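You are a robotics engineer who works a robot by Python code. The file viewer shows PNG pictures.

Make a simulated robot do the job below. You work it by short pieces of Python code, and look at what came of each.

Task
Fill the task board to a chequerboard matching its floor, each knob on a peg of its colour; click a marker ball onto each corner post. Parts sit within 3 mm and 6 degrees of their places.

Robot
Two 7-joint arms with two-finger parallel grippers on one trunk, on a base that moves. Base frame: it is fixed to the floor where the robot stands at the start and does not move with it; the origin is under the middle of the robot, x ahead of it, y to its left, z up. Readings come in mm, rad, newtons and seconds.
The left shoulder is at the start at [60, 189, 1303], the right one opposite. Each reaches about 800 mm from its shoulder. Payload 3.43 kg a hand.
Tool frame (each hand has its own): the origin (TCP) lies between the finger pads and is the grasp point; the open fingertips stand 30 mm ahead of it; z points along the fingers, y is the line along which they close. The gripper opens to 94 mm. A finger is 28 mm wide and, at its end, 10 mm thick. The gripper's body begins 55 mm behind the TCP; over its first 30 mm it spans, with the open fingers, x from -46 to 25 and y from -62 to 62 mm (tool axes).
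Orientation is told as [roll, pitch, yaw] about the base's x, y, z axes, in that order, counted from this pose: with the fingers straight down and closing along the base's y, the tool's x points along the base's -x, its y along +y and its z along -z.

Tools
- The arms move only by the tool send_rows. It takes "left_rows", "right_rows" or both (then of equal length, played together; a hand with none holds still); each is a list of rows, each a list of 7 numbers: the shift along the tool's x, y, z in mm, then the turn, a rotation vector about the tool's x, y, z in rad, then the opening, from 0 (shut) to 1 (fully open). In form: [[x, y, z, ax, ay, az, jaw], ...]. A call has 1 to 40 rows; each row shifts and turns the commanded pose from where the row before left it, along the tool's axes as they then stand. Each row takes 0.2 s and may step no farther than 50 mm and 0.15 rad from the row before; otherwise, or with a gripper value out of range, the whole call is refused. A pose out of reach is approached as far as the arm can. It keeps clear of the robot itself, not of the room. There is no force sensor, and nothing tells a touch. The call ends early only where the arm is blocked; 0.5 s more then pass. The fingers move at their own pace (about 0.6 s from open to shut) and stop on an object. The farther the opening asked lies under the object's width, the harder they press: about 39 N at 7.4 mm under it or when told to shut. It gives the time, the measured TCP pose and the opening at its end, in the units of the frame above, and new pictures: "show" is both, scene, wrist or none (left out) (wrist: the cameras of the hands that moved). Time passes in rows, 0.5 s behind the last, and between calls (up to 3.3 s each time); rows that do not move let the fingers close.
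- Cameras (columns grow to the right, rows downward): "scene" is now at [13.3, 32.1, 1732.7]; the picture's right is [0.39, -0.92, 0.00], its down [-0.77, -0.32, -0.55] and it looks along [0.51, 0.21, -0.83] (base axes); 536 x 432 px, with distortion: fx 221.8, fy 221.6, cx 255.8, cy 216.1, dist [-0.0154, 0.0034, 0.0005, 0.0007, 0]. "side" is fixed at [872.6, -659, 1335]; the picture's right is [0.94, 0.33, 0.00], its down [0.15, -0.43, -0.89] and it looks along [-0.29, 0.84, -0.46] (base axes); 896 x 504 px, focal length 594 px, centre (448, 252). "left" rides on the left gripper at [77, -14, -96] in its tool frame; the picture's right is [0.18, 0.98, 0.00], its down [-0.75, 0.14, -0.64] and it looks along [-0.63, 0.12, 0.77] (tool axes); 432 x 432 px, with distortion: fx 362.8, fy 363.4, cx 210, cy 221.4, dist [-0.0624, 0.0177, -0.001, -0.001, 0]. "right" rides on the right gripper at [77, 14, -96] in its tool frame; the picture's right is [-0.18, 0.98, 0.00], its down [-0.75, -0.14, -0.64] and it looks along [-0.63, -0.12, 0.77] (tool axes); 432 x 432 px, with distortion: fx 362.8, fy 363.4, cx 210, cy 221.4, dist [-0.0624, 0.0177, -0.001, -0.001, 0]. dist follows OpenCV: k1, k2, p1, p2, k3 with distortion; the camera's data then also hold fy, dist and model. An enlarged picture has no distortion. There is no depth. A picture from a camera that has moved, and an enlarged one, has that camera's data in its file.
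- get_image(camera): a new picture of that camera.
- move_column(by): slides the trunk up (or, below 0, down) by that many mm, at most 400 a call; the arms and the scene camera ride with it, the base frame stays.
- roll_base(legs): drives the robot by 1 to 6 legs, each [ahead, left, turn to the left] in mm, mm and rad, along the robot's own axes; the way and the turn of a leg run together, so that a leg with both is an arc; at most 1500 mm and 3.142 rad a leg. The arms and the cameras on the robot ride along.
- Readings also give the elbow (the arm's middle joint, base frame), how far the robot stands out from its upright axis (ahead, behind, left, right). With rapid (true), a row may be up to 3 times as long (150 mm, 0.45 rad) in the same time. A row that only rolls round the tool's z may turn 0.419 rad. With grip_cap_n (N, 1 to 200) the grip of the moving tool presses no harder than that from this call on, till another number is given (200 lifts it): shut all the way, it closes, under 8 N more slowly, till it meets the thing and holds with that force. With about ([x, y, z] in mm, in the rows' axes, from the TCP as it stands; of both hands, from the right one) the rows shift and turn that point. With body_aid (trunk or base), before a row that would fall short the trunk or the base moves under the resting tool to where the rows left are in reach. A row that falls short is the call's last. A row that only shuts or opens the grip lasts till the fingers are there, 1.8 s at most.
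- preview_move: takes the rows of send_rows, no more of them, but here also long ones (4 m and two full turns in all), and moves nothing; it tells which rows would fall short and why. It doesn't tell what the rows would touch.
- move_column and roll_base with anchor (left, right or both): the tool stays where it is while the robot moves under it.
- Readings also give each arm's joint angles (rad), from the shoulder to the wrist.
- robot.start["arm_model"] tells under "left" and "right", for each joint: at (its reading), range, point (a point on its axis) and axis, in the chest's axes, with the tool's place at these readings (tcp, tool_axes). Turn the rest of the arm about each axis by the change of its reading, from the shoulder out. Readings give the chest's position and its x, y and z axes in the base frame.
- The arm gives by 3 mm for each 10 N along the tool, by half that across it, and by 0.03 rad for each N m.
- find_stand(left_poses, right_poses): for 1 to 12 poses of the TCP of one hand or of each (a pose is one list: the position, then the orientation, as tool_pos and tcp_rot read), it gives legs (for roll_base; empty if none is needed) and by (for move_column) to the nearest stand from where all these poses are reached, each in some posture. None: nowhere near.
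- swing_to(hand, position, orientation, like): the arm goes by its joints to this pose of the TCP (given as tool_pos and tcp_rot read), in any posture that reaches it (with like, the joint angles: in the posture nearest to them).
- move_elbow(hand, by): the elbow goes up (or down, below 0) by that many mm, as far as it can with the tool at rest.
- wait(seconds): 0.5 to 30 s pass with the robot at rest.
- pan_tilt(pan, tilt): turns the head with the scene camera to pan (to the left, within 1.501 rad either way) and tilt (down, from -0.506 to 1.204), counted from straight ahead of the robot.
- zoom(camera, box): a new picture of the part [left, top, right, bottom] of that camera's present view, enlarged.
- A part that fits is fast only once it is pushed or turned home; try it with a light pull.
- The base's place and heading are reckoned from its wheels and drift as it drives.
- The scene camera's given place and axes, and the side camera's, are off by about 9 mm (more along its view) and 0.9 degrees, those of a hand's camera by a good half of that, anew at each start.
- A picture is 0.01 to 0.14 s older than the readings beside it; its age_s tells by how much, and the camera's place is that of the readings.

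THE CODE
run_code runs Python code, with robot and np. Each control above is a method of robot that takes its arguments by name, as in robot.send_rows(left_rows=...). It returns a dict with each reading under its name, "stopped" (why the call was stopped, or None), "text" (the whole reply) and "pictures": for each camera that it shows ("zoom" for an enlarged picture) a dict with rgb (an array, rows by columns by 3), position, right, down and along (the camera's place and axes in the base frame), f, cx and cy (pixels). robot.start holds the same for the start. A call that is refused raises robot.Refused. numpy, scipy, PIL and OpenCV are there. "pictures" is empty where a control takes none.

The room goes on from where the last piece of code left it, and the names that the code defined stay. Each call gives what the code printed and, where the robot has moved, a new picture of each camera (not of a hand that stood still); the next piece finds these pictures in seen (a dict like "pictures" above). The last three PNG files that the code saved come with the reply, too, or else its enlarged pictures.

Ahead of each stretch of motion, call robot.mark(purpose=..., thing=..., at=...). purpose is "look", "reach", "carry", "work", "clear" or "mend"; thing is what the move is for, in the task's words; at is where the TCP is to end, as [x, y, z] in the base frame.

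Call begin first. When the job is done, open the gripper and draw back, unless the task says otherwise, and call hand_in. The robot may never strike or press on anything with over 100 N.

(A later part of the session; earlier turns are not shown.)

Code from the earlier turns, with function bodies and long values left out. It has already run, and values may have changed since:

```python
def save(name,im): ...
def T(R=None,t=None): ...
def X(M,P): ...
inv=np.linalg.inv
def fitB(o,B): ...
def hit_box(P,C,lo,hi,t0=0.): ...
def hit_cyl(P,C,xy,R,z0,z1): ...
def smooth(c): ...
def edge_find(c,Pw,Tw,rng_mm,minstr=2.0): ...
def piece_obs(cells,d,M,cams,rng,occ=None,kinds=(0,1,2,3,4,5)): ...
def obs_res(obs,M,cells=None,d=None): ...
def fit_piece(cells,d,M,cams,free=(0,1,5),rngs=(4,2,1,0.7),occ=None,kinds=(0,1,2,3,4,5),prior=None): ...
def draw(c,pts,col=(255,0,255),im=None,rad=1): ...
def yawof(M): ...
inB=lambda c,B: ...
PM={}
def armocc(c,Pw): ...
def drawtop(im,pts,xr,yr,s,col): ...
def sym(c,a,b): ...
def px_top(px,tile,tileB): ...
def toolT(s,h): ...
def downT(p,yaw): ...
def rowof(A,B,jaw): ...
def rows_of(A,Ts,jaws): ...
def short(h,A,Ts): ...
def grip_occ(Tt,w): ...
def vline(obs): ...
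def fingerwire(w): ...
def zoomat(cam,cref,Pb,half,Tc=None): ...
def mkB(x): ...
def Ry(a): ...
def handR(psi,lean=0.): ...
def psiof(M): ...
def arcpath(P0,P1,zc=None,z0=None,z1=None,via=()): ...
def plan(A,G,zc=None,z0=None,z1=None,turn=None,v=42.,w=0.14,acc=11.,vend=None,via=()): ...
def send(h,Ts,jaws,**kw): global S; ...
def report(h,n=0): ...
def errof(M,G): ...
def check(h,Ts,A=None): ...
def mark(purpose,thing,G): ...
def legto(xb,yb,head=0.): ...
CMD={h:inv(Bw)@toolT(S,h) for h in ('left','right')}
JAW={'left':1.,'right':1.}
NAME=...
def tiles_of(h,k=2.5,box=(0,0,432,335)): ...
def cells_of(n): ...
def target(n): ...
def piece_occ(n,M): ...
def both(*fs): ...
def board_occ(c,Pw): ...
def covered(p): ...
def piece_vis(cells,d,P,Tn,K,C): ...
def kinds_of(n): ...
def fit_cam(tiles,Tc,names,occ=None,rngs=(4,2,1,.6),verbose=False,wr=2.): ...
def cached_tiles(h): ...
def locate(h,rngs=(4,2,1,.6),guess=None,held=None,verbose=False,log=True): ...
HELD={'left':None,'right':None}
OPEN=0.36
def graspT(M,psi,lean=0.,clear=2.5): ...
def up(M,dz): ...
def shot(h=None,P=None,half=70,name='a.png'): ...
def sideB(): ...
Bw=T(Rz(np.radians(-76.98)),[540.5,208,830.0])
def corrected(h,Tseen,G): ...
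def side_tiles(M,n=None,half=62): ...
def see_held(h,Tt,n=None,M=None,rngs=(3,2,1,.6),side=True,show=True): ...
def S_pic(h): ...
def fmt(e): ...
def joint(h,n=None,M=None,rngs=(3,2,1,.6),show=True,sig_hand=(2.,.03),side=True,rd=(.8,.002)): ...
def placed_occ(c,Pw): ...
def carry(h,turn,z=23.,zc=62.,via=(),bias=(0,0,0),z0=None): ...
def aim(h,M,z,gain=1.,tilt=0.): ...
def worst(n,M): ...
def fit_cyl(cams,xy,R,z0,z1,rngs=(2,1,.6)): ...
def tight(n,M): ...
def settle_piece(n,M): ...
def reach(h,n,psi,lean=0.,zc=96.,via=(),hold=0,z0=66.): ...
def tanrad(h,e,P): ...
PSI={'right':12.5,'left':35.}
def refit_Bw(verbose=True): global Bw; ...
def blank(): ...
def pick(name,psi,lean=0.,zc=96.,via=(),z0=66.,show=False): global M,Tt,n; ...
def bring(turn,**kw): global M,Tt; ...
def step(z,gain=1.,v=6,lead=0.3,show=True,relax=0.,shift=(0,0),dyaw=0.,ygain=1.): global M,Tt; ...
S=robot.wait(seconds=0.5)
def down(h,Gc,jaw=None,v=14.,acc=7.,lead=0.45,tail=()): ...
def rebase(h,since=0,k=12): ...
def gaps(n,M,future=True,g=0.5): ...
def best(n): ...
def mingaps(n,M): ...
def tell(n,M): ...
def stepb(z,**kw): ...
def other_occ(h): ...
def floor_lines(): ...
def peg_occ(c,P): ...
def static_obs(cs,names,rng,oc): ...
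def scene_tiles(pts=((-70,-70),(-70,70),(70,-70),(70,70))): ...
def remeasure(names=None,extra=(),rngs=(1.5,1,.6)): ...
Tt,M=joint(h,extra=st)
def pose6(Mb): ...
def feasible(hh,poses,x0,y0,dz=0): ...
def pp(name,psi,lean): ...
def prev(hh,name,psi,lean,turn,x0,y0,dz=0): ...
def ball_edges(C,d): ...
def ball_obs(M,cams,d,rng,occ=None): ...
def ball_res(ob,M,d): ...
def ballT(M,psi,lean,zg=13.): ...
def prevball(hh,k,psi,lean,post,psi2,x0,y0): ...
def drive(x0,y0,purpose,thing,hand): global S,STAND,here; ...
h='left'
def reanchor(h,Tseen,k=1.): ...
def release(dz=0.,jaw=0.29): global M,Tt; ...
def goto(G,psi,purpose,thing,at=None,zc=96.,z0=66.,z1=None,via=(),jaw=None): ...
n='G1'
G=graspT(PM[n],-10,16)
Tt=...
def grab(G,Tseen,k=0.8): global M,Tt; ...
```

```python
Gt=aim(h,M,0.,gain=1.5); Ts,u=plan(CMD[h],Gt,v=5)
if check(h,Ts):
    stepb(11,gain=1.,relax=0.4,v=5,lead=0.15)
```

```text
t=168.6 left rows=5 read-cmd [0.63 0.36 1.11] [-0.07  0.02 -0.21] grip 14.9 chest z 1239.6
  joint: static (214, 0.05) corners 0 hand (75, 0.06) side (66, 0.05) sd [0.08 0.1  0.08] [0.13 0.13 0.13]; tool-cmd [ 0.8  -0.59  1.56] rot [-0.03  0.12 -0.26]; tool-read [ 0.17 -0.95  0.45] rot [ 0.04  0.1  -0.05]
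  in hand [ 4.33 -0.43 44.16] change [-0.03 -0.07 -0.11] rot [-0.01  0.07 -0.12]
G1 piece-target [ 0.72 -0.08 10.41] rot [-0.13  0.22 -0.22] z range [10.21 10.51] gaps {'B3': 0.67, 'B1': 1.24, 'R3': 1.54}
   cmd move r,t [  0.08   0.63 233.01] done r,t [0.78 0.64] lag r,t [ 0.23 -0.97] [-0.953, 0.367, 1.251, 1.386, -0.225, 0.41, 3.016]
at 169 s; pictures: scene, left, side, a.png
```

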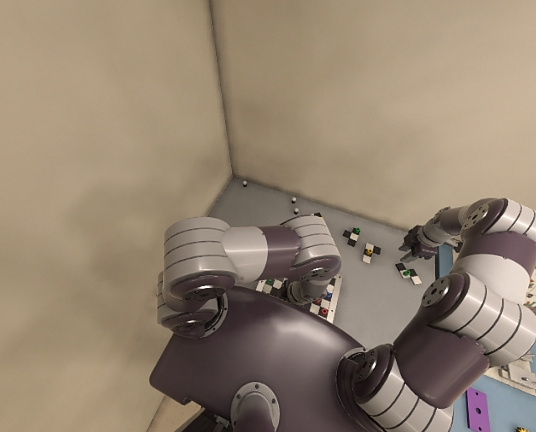

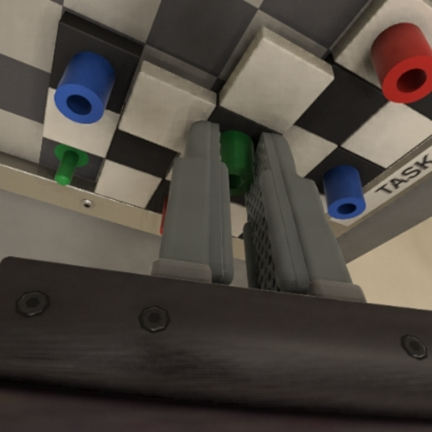

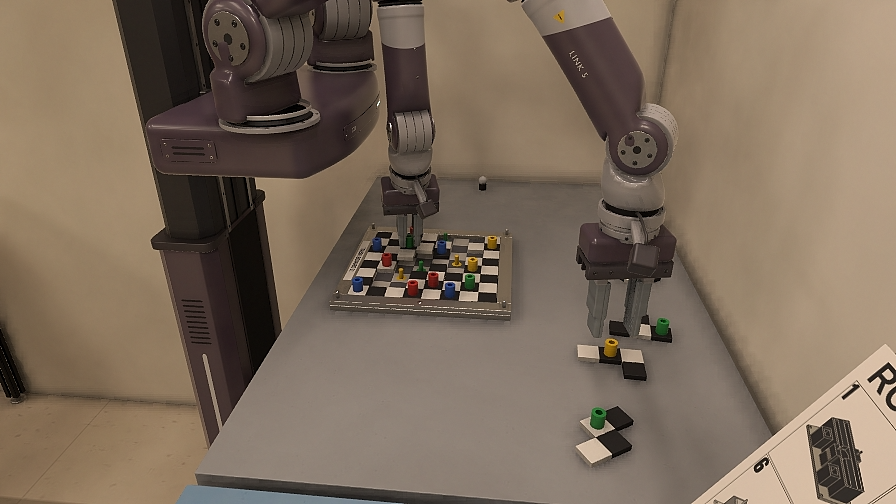

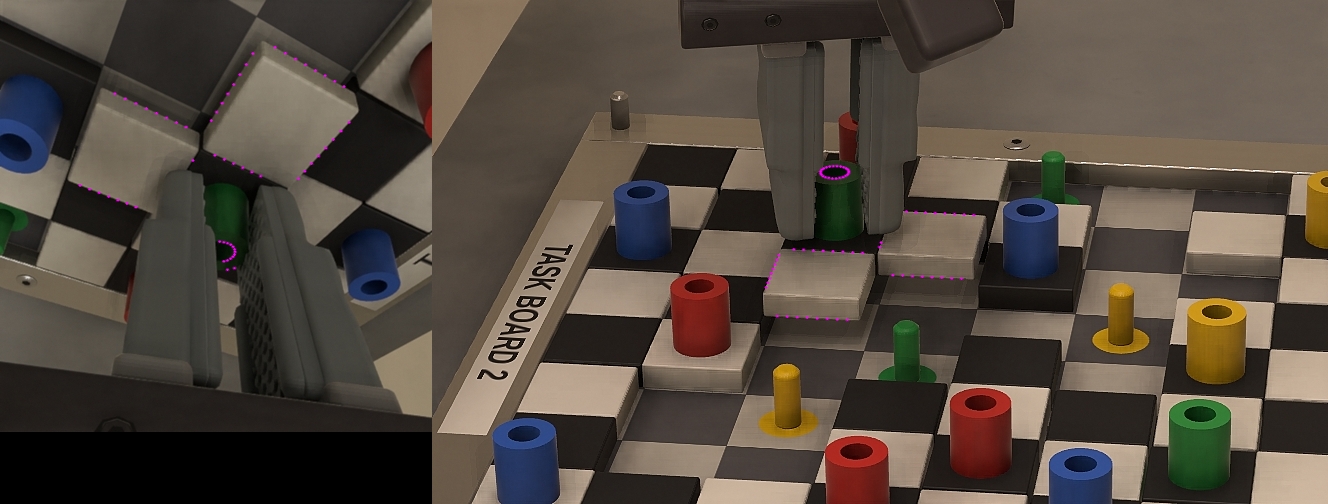

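```python
step(0.2,gain=1.0,ygain=0.7,v=3,lead=0.1,shift=(-0.15,-0.3))
```

```text
t=170.0 left rows=5 read-cmd [ 0.45 -0.02  1.02] [-0.02  0.04 -0.26] grip 14.8 chest z 1239.6
  joint: static (193, 0.05) corners 0 hand (53, 0.13) side (43, 0.13) sd [0.05 0.08 0.06] [0.08 0.07 0.06]; tool-cmd [ 0.53 -0.5   1.58] rot [ 0.04  0.06 -0.39]; tool-read [ 0.08 -0.48  0.56] rot [ 0.05  0.02 -0.13]
  in hand [ 4.34 -0.43 44.17] change [ 0.   -0.   -0.01] rot [-0.01  0.   -0.01]
G1 piece-target [-0.37 -0.15  0.2 ] rot [-0.07  0.17 -0.2 ] z range [0.05 0.26] gaps {'B3': 0.74, 'B1': 1.19, 'R3': 0.44}
   cmd move r,t [ -0.8    0.42 232.16] done r,t [-0.88  0.66] lag r,t [ 0.08 -0.73] [-0.951, 0.403, 1.262, 1.358, -0.237, 0.393, 3.028]
at 170 s; pictures: scene, left, side, a.png
```

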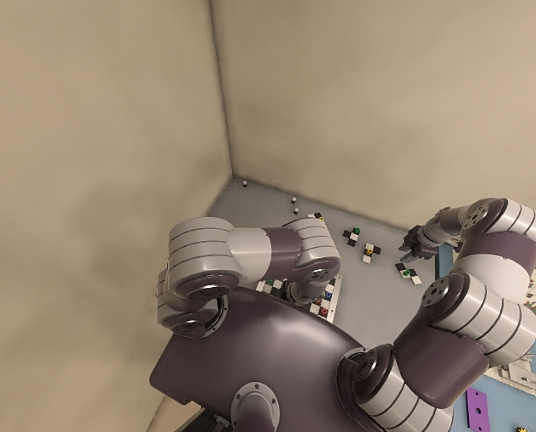

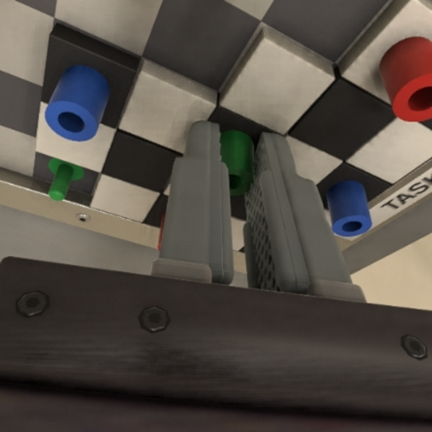

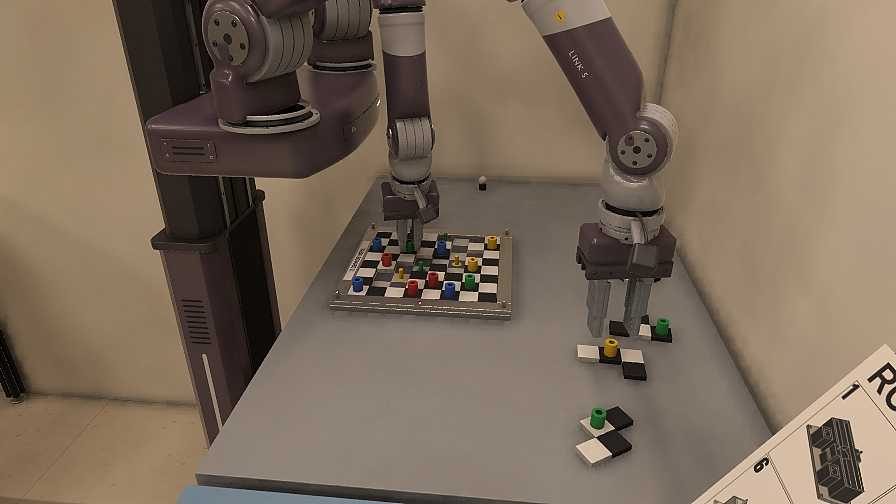

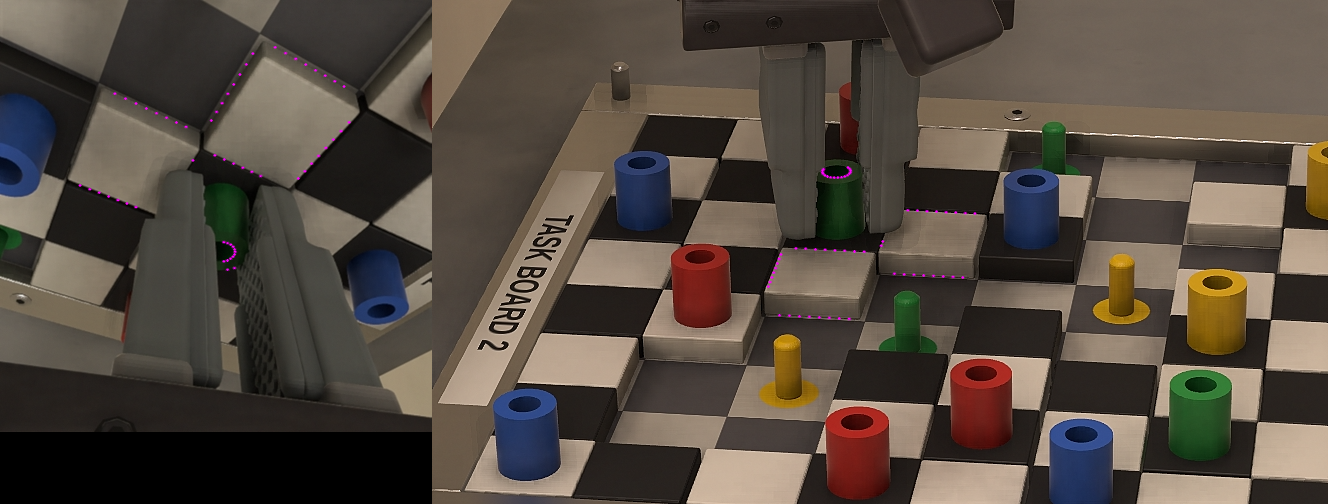

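```python
release()
goto(T(handR(-10,8),[-290,240,120.]),-10,'clear',NAME[n],zc=120,z1=120)
remeasure(['G1','B3','B1','R4'])
h='right'; print('right read-cmd',fmt(errof(inv(Bw)@toolT(S,h),CMD[h])))
if pick('G3',105,zc=110):
    reanchor(h,Tt,0.5)
    bring(-213,z=26); print('best',best(n))
```

```text
t=170.5 left rows=1 read-cmd [-0.6   1.66  0.22] [-0.12  0.01 -0.29] grip 27.1 chest z 1239.5
  joint: static (176, 0.04) corners 0 hand (90, 0.08) side (52, 0.13) sd [0.07 0.11 0.08] [0.05 0.05 0.21]; tool-cmd [0.43 0.25 0.86] rot [-0.05  0.06 -0.37]; tool-read [ 1.03 -1.41  0.64] rot [ 0.08  0.06 -0.08]
  in hand [ 4.03  0.03 43.72] change [-0.04 -0.48  0.52] rot [ 0.15 -0.17 -1.4 ]
G1 piece-target [-0.51  0.06  0.  ] rot [-0.    0.   -1.58] z range [-0.  0.] gaps {'B3': 0.21, 'B1': 0.34, 'R3': -0.02}
t=176.2 left rows=21 read-cmd [ 0.99  0.2  -0.41] [-0.3  -0.18  0.14] grip 33.9 chest z 1246.3
G1 [-0.57  0.03 -1.04] was [-0.51  0.06 -1.58] 64 0.03
B3 [-0.66 -0.32  0.04] was [-0.55 -0.34  0.1 ] 65 0.04
B1 [-0.17 -0.41 -0.26] was [-0.07 -0.4  -0.12] 68 0.04
R4 [-0.33 -0.43 -0.  ] was [-0.3  -0.42 -0.29] 64 0.02
right read-cmd [ 0.15  1.51 -0.94] rot [-0.12  0.33  0.  ]
t=178.8 right rows=10 read-cmd [-0.02 -0.19  0.36] [-0.14  0.32  0.22] grip 14.7 chest z 1246.3
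  joint: static (5, 0.04) corners 0 hand (95, 0.02) side (71, 0.07) sd [0.36 0.44 0.51] [0.2  0.24 0.14]; tool-cmd [ 0.12 -0.56 -0.7 ] rot [-0.17  0.27  0.22]; tool-read [ 0.14 -0.36 -1.07] rot [-0.02 -0.05  0.  ]
  in hand [ 1.27  0.02 38.08] change [0.99 0.03 2.14] rot [-0.21  0.11  1.38]
piece moved [ 1.17 -0.35  1.07] rot [-0.23  0.07  1.38]
t=186.3 right rows=33 read-cmd [-2.33  2.01 -0.59] [-0.09 -0.08 -0.56] grip 14.7 chest z 1240.6
  joint: static (294, 0.05) corners 0 hand (93, 0.03) side (51, 0.04) sd [0.07 0.07 0.07] [0.12 0.18 0.1 ]; tool-cmd [-1.66  1.27 -0.9 ] rot [-0.11 -0.11 -0.43]; tool-read [ 0.67 -0.74 -0.31] rot [-0.02 -0.03  0.13]
  in hand [ 1.15 -0.04 38.25] change [ 0.1  -0.1  -0.17] rot [-0.15  0.31  0.11]
G3 piece-target [-1.49  1.11 24.93] rot [-0.26  0.2  -0.32] z range [24.78 25.18] gaps {'G1': -0.63, 'R2': -0.64, 'B3': 0.26, 'R4': 2.47, 'R1': 2.15}
lag r,t [  2.04   0.46 229.87] [-0.691, 0.232, 1.279, 1.635, 0.766, -0.002, 1.845]
best (array([-0.07201423, -0.21135159,  0.0095158 ]), {'G1': 0.7, 'R2': 0.74, 'B3': 1.58, 'R4': 1.22, 'R1': 0.82})
at 186 s; pictures: scene, right, left, side, a.png
```

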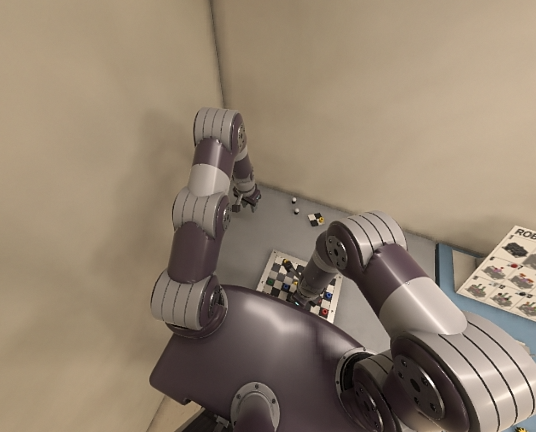

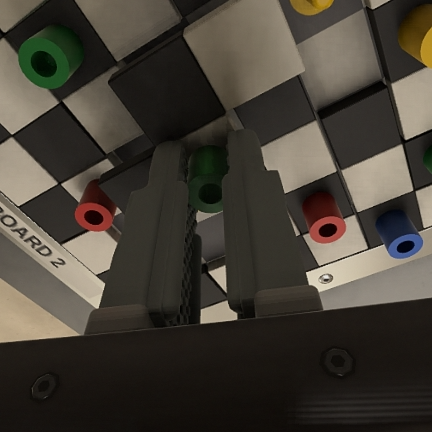

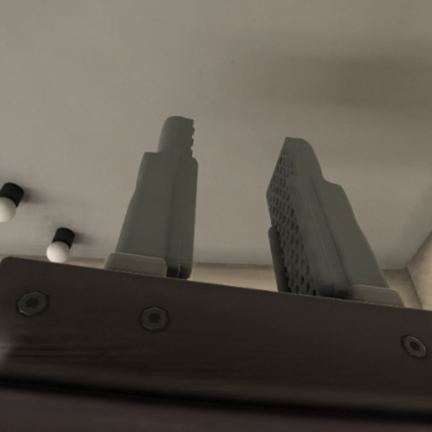

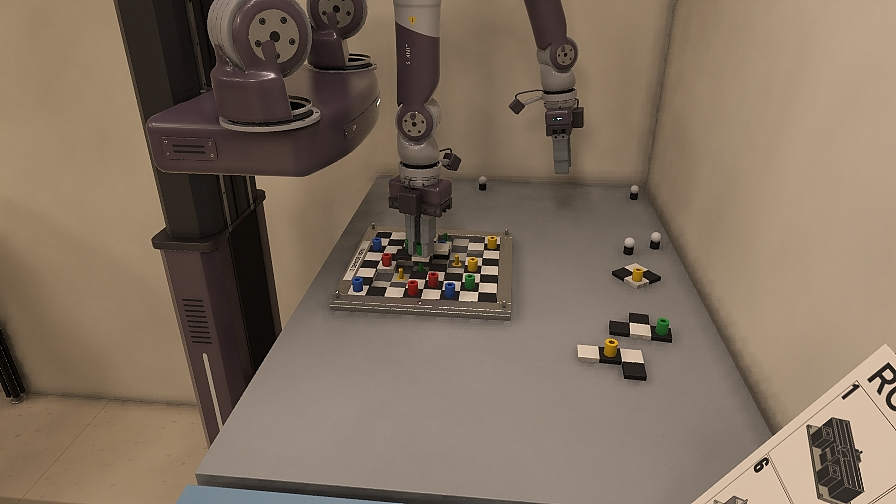

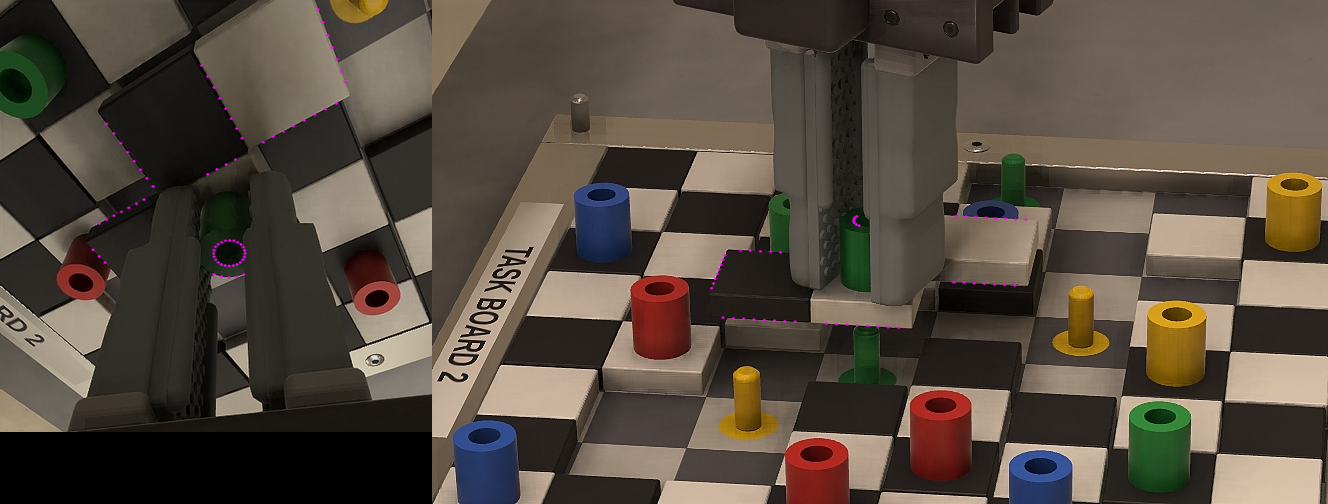

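```python
stepb(11,gain=1.,relax=0.4,v=4,lead=0.15)
```

```text
t=187.7 right rows=5 read-cmd [-3.14  2.12 -0.86] [-0.13 -0.19 -0.37] grip 14.7 chest z 1240.6
  joint: static (264, 0.06) corners 0 hand (92, 0.03) side (48, 0.09) sd [0.06 0.06 0.06] [0.1  0.12 0.09]; tool-cmd [-1.8   1.66 -1.77] rot [-0.11 -0.17 -0.25]; tool-read [ 1.33 -0.45 -0.91] rot [0.02 0.02 0.13]
  in hand [ 1.22 -0.07 38.13] change [-0.08  0.    0.12] rot [ 0.05 -0.04 -0.02]
G3 piece-target [-0.92  0.69 10.25] rot [-0.21  0.1   0.17] z range [10.11 10.45] gaps {'G1': -0.19, 'R2': -0.2, 'B3': 0.62, 'R4': 2.08, 'R1': 1.7}
   cmd move r,t [ -1.1   -0.06 229.59] done r,t [-0.68 -0.17] lag r,t [2.43 0.33] [-0.691, 0.248, 1.353, 1.546, 0.763, -0.002, 1.838]
at 188 s; pictures: scene, right, side, a.png
```

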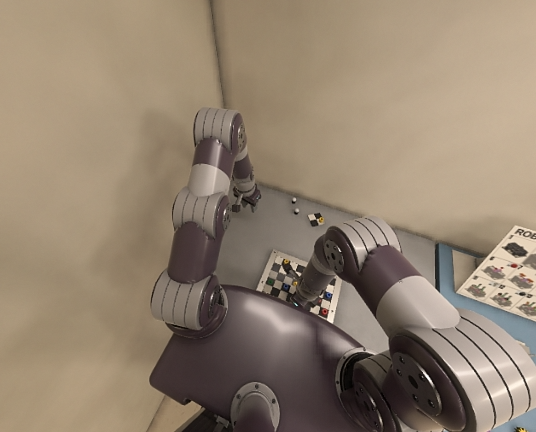

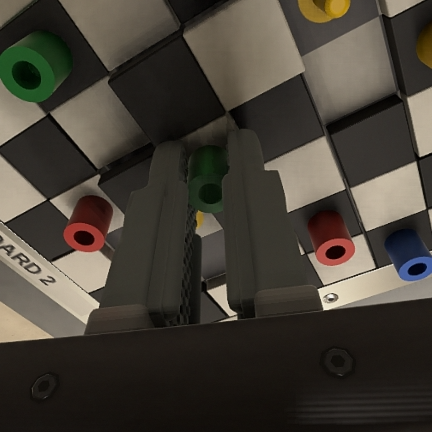

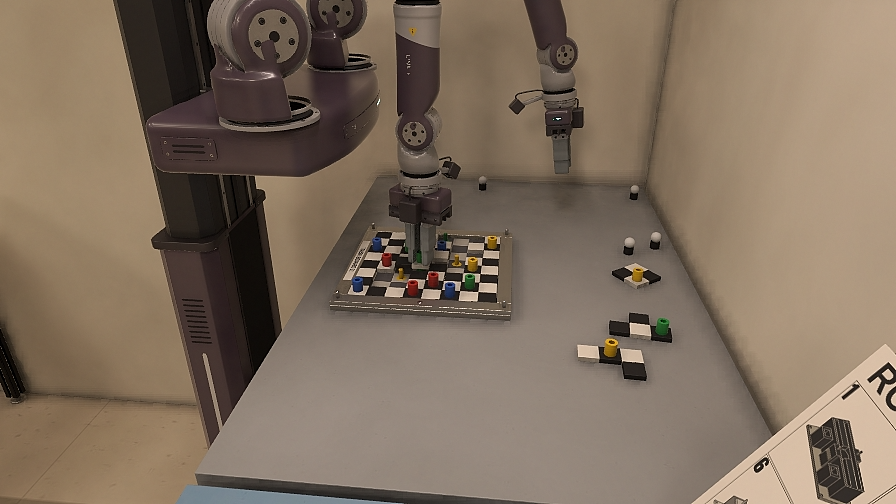

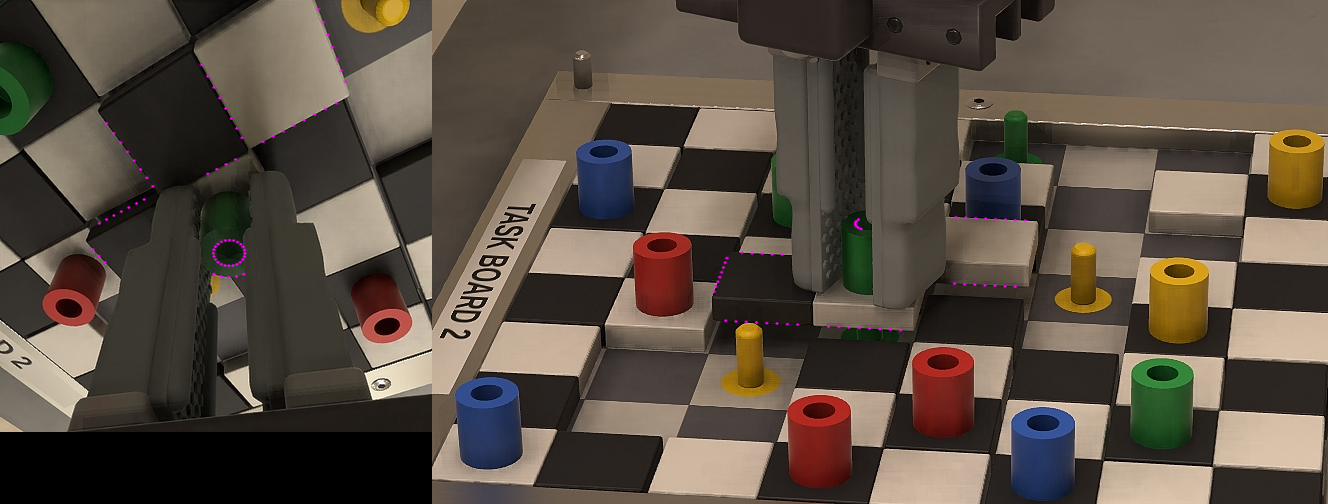

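```python
stepb(9,gain=1.1,ygain=0.5,v=2,lead=0.5)
```

```text
t=188.3 right rows=2 read-cmd [-2.67  2.07 -0.61] [ 0.18  0.01 -0.29] grip 14.7 chest z 1240.6
  joint: static (259, 0.06) corners 0 hand (92, 0.02) side (48, 0.06) sd [0.06 0.06 0.06] [0.1  0.12 0.09]; tool-cmd [-2.43  1.94 -1.05] rot [ 0.19 -0.03 -0.17]; tool-read [ 0.24 -0.12 -0.45] rot [ 0.01 -0.04  0.12]
  in hand [ 1.23 -0.05 38.1 ] change [0.   0.02 0.02] rot [ 0.05 -0.01  0.03]
G3 piece-target [-0.71  0.19  9.74] rot [0.13 0.23 0.2 ] z range [ 9.58 10.02] gaps {'G1': 0.02, 'R2': 0.29, 'B3': 0.81, 'R4': 1.58, 'R1': 1.48}
   cmd move r,t [ -1.36  -0.08 228.48] done r,t [-0.52  0.15] lag r,t [3.05 0.63] [-0.693, 0.234, 1.374, 1.536, 0.764, -0.005, 1.84]
at 188 s; pictures: scene, side, a.png
```

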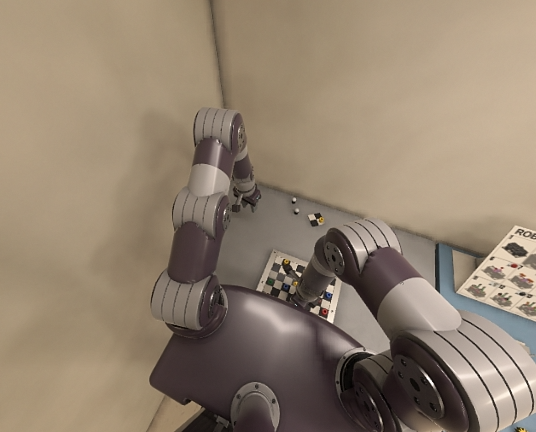

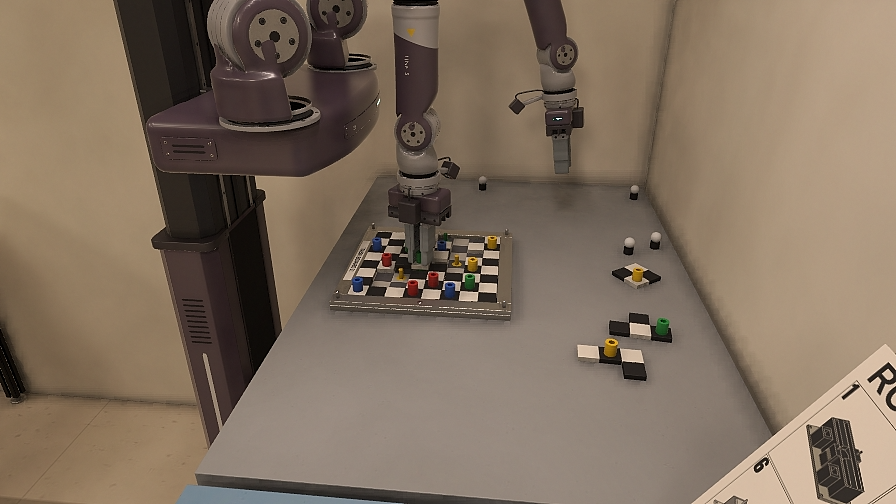

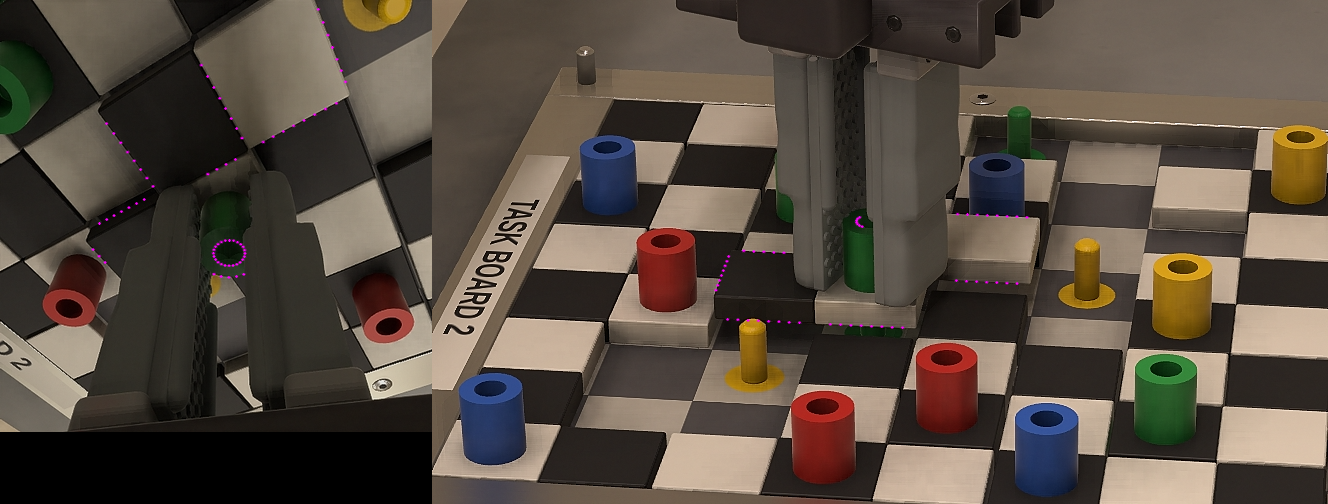

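```python
stepb(0.3,gain=0.7,ygain=0.3,v=3,lead=0.08)
```

```text
t=189.5 right rows=5 read-cmd [-3.12  3.69 -0.97] [ 0.04  0.12 -0.12] grip 14.7 chest z 1240.6
  joint: static (216, 0.06) corners 0 hand (54, 0.03) side (12, 0.08) sd [0.06 0.06 0.07] [0.08 0.09 0.06]; tool-cmd [-1.98  2.68 -0.33] rot [ 0.05  0.02 -0.08]; tool-read [ 1.14 -1.01  0.64] rot [ 0.01 -0.1   0.04]
  in hand [ 1.23 -0.05 38.11] change [ 0.   -0.   -0.01] rot [ 0. -0.  0.]
G3 piece-target [0.16 0.54 1.02] rot [-0.01  0.27  0.23] z range [0.94 1.24] gaps {'G1': 0.88, 'R2': -0.06, 'B3': 1.66, 'R4': 1.92, 'R1': 0.6}
   cmd move r,t [ -0.5   -0.16 228.32] done r,t [-0.28 -0.89] lag r,t [ 3.32 -0.17] [-0.684, 0.248, 1.412, 1.482, 0.761, 0.0, 1.834]
at 190 s; pictures: scene, right, side, a.png
```

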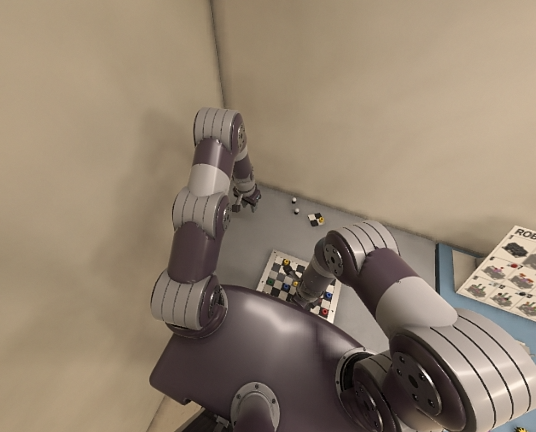

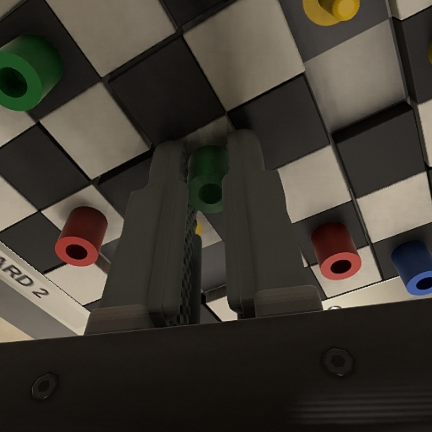

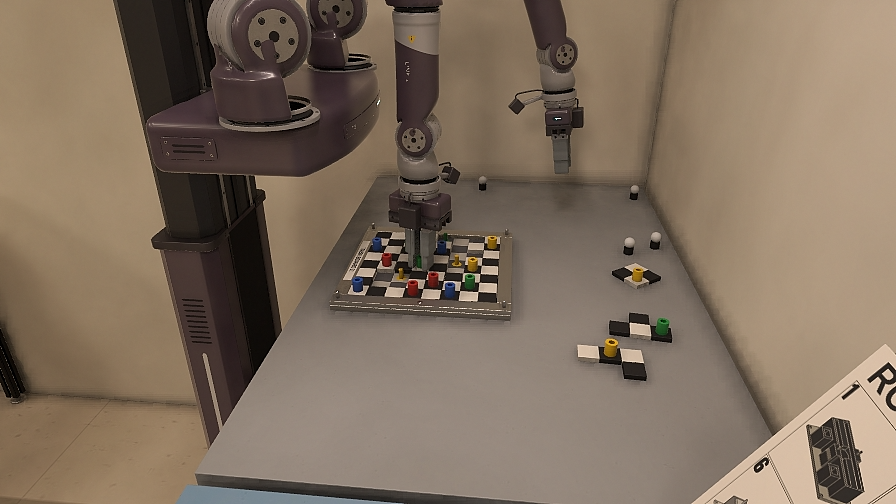

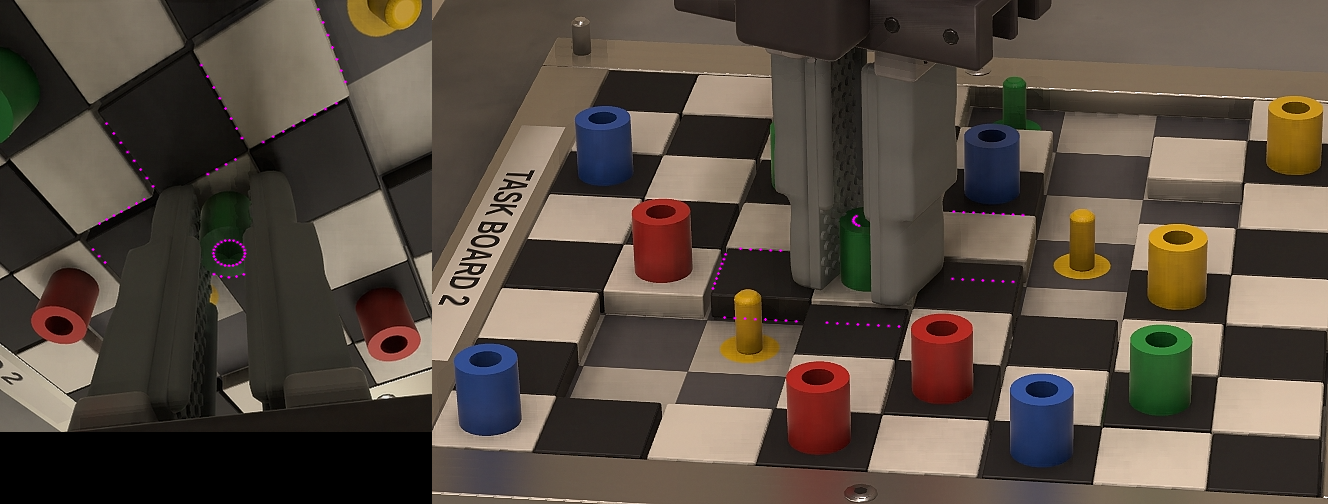

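```python
G_=T(None,[-0.4,-0.7,-0.9])@CMD[h]; Ts,u=plan(CMD[h],G_,v=1,acc=2); send(h,Ts,0.); release(); reanchor(h,Tt,0.7)
if pick('Y2',20):
    remeasure(['G3','R2','R1','G1'])
    reanchor(h,Tt,0.3)
    bring(93,z=26); print('best',best(n))
```

```text
t=190.1 right rows=2 read-cmd [-2.78  5.02 -0.47] [ 0.15  0.08 -0.12] grip 14.7 chest z 1240.9
t=190.9 right rows=1 read-cmd [-1.98  5.35 -0.47] [ 0.    0.01 -0.18] grip 26.8 chest z 1240.9
  joint: static (163, 0.08) corners 0 hand (80, 0.04) side (38, 0.04) sd [0.09 0.07 0.06] [0.05 0.05 0.18]; tool-cmd [-0.95  3.89 -0.93] rot [ 0.03 -0.02 -0.11]; tool-read [ 1.04 -1.46 -0.46] rot [ 0.03 -0.03  0.07]
  in hand [ 1.57 -0.66 37.63] change [-0.52 -0.47  0.48] rot [ 0.04 -0.24 -0.06]
G3 piece-target [0.29 0.57 0.  ] rot [ 0.01 -0.    0.15] z range [-0.    0.01] gaps {'G1': 1.03, 'R2': -0.07, 'B3': 1.85, 'R4': 1.97, 'R1': 0.49}
t=197.1 right rows=25 read-cmd [-0.08  1.11  0.36] [-0.08  0.22 -0.04] grip 14.8 chest z 1241.3
  joint: static (42, 0.03) corners 0 hand (67, 0.05) side (64, 0.07) sd [0.26 0.1  0.2 ] [0.16 0.18 0.15]; tool-cmd [ 0.64 -0.62 -0.35] rot [-0.06  0.32 -0.05]; tool-read [ 0.73 -1.73 -0.72] rot [ 0.02  0.1  -0.01]
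  in hand [-1.74 -0.17 39.73] change [-0.66  2.75  0.5 ] rot [-0.13 -0.16  0.02]
piece moved [-0.01  1.03 -0.22] rot [-0.11 -0.06  0.01]
G3 [0.24 0.58 0.08] was [0.29 0.57 0.15] 65 0.03
R2 [ 0.07 -0.4  -0.12] was [-0.14 -0.48 -0.01] 53 0.02
R1 [-0.2  -0.02  0.15] was [-0.22 -0.02  0.16] 88 0.03
G1 [-0.58  0.04 -0.84] was [-0.57  0.03 -1.04] 64 0.03
t=201.8 right rows=18 read-cmd [-0.56  2.6   0.57] [ 0.11 -0.14 -0.08] grip 14.8 chest z 1241.0
  joint: static (358, 0.06) corners 0 hand (67, 0.08) side (48, 0.09) sd [0.09 0.18 0.14] [0.14 0.25 0.16]; tool-cmd [-0.02  1.81  0.22] rot [ 0.05 -0.12 -0.08]; tool-read [ 0.54 -0.79 -0.35] rot [-0.07  0.02 -0.01]
  in hand [-1.99 -0.2  40.02] change [-0.24 -0.08 -0.29] rot [-0.16  0.07 -0.22]
Y2 piece-target [-0.18  1.76 25.92] rot [-0.12 -0.05 -0.31] z range [25.79 25.99] gaps {'B4': 1.07, 'Y4': -0.69, 'R2': 2.84, 'B3': 3.16, 'Y3': -0.41, 'G3': 2.13}
lag r,t [  1.47  -1.06 294.6 ] [-0.627, 0.653, 0.67, 1.808, 0.075, 0.014, -1.41]
best (array([-0.13143979,  0.21516522,  0.15672951]), {'B4': 0.98, 'Y4': 0.85, 'R2': 1.51, 'B3': 1.42, 'Y3': 1.04, 'G3': 0.66})
at 202 s; pictures: scene, right, side, a.png
```

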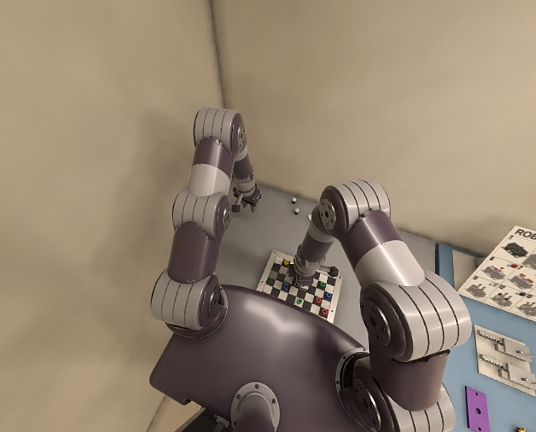

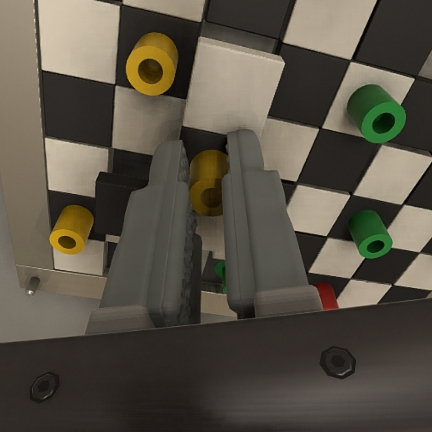

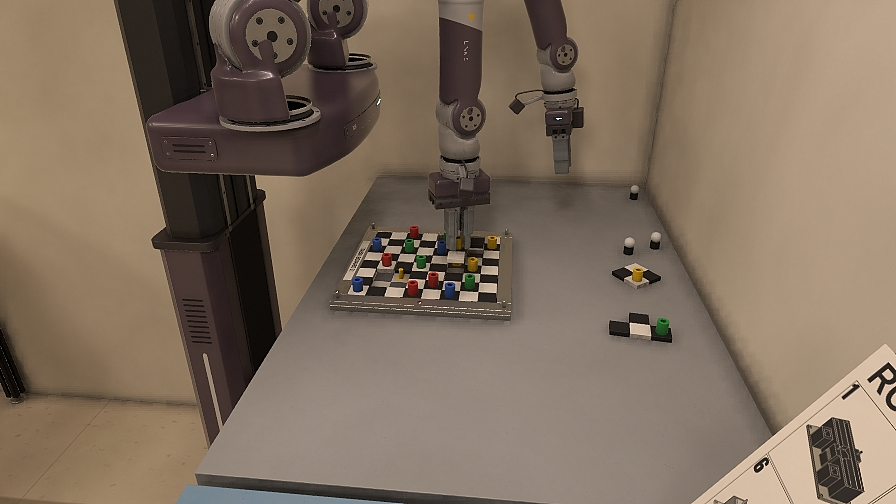

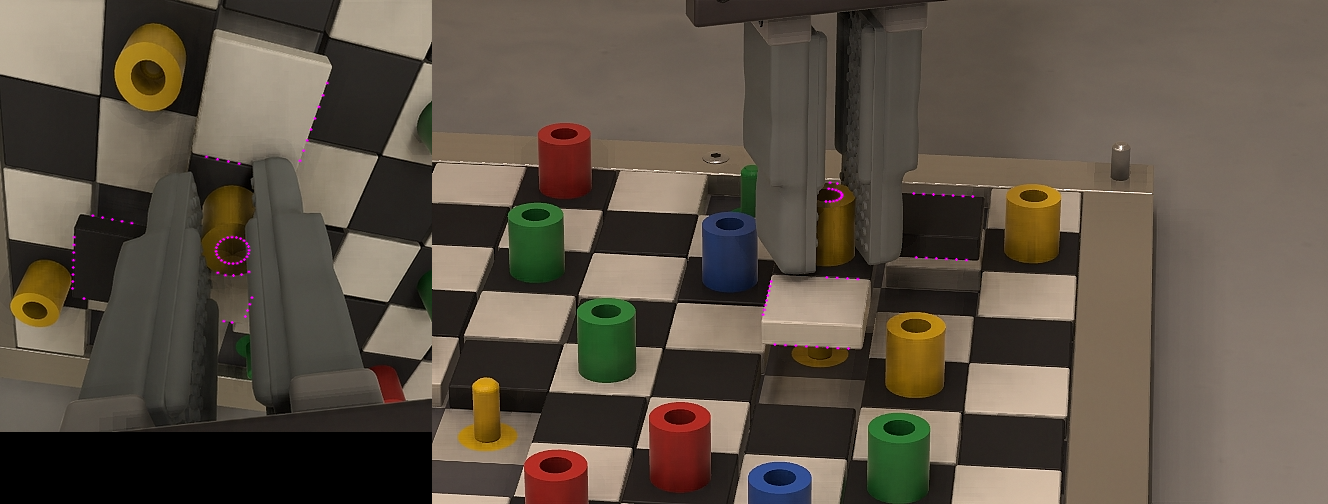

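```python
reanchor(h,Tt,0.5)
stepb(11,gain=1.,relax=0.3,v=4,lead=0.15)
```

```text
t=203.1 right rows=5 read-cmd [-1.12  0.21  0.48] [ 0.27 -0.06 -0.15] grip 14.8 chest z 1240.5
  joint: static (332, 0.07) corners 0 hand (67, 0.05) side (48, 0.09) sd [0.06 0.11 0.09] [0.12 0.14 0.1 ]; tool-cmd [-0.63 -0.25  0.21] rot [ 0.2  -0.04 -0.05]; tool-read [ 0.49 -0.46 -0.27] rot [-0.07  0.02  0.11]
  in hand [-1.91 -0.19 39.83] change [0.08 0.03 0.19] rot [0.08 0.   0.07]
Y2 piece-target [-0.68 -0.51 11.3 ] rot [ 0.14 -0.03  0.22] z range [11.24 11.4 ] gaps {'B4': 1.51, 'Y4': 1.43, 'R2': 0.8, 'B3': 0.65, 'Y3': 0.43, 'G3': -0.09}
   cmd move r,t [ -1.03   0.73 292.65] done r,t [-1.52  1.77] lag r,t [0.18 0.65] [-0.634, 0.635, 0.787, 1.71, 0.072, 0.01, -1.408]
at 203 s; pictures: scene, right, side, a.png
```

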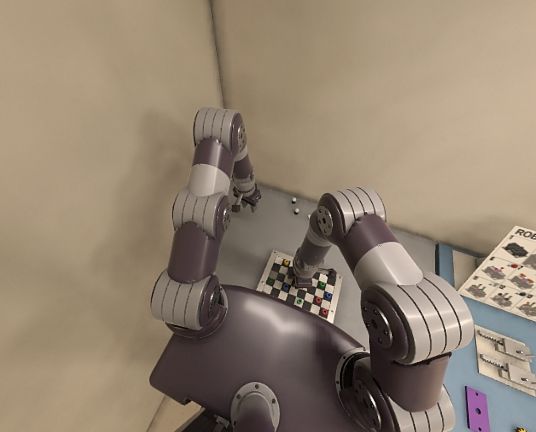

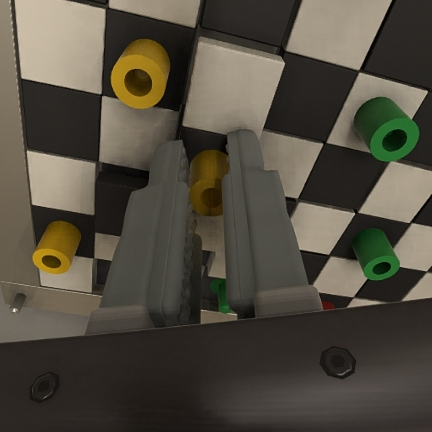

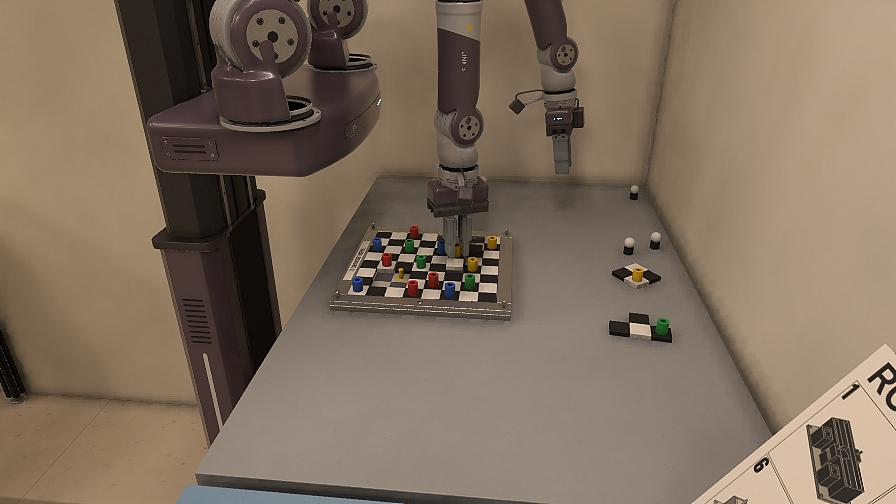

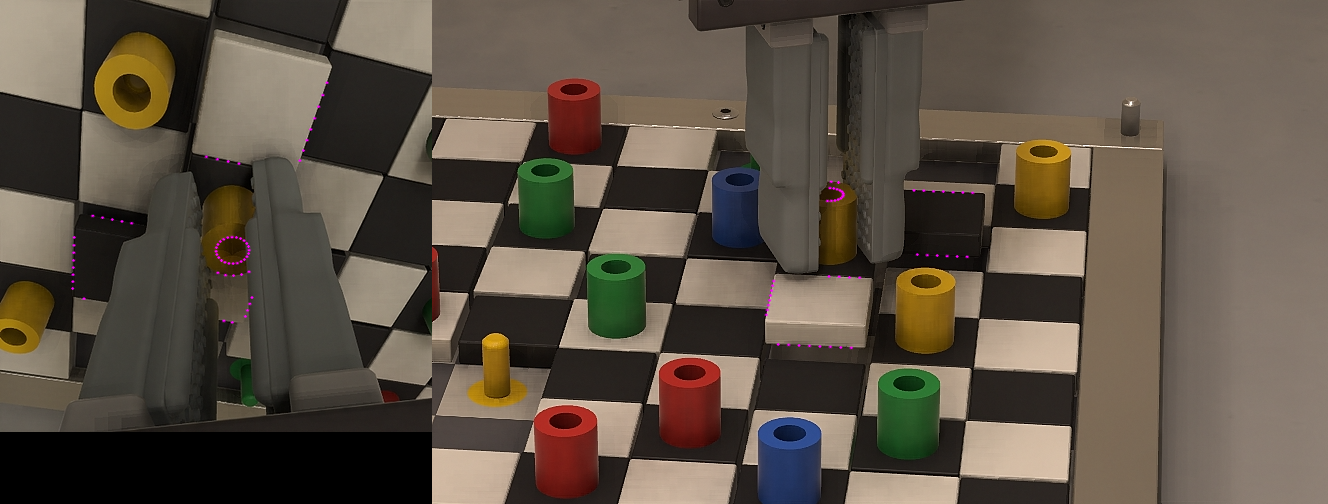

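```python
stepb(0.2,gain=1.1,ygain=0.,v=3,lead=0.08)
```

```text
t=204.3 right rows=5 read-cmd [-0.1   0.67  0.48] [ 0.17 -0.11 -0.04] grip 14.8 chest z 1240.6
  joint: static (292, 0.05) corners 0 hand (33, 0.08) side (19, 0.05) sd [0.05 0.06 0.06] [0.07 0.07 0.05]; tool-cmd [-0.3  -0.36 -0.05] rot [ 0.06 -0.05  0.05]; tool-read [-0.19 -1.04 -0.53] rot [-0.1   0.05  0.09]
  in hand [-1.9  -0.18 39.83] change [ 0.01 -0.   -0.01] rot [ 0.    0.01 -0.  ]
Y2 piece-target [ 0.28  0.07 -0.07] rot [ 0.   -0.03  0.32] z range [-0.1  -0.04] gaps {'B4': 0.53, 'Y4': 0.5, 'R2': 1.41, 'B3': 1.16, 'Y3': 1.32, 'G3': 0.47}
   cmd move r,t [  0.28  -0.97 293.32] done r,t [-0.1  -1.12] lag r,t [-0.12  0.45] [-0.628, 0.653, 0.831, 1.649, 0.089, 0.012, -1.431]
at 204 s; pictures: scene, right, side, a.png
```

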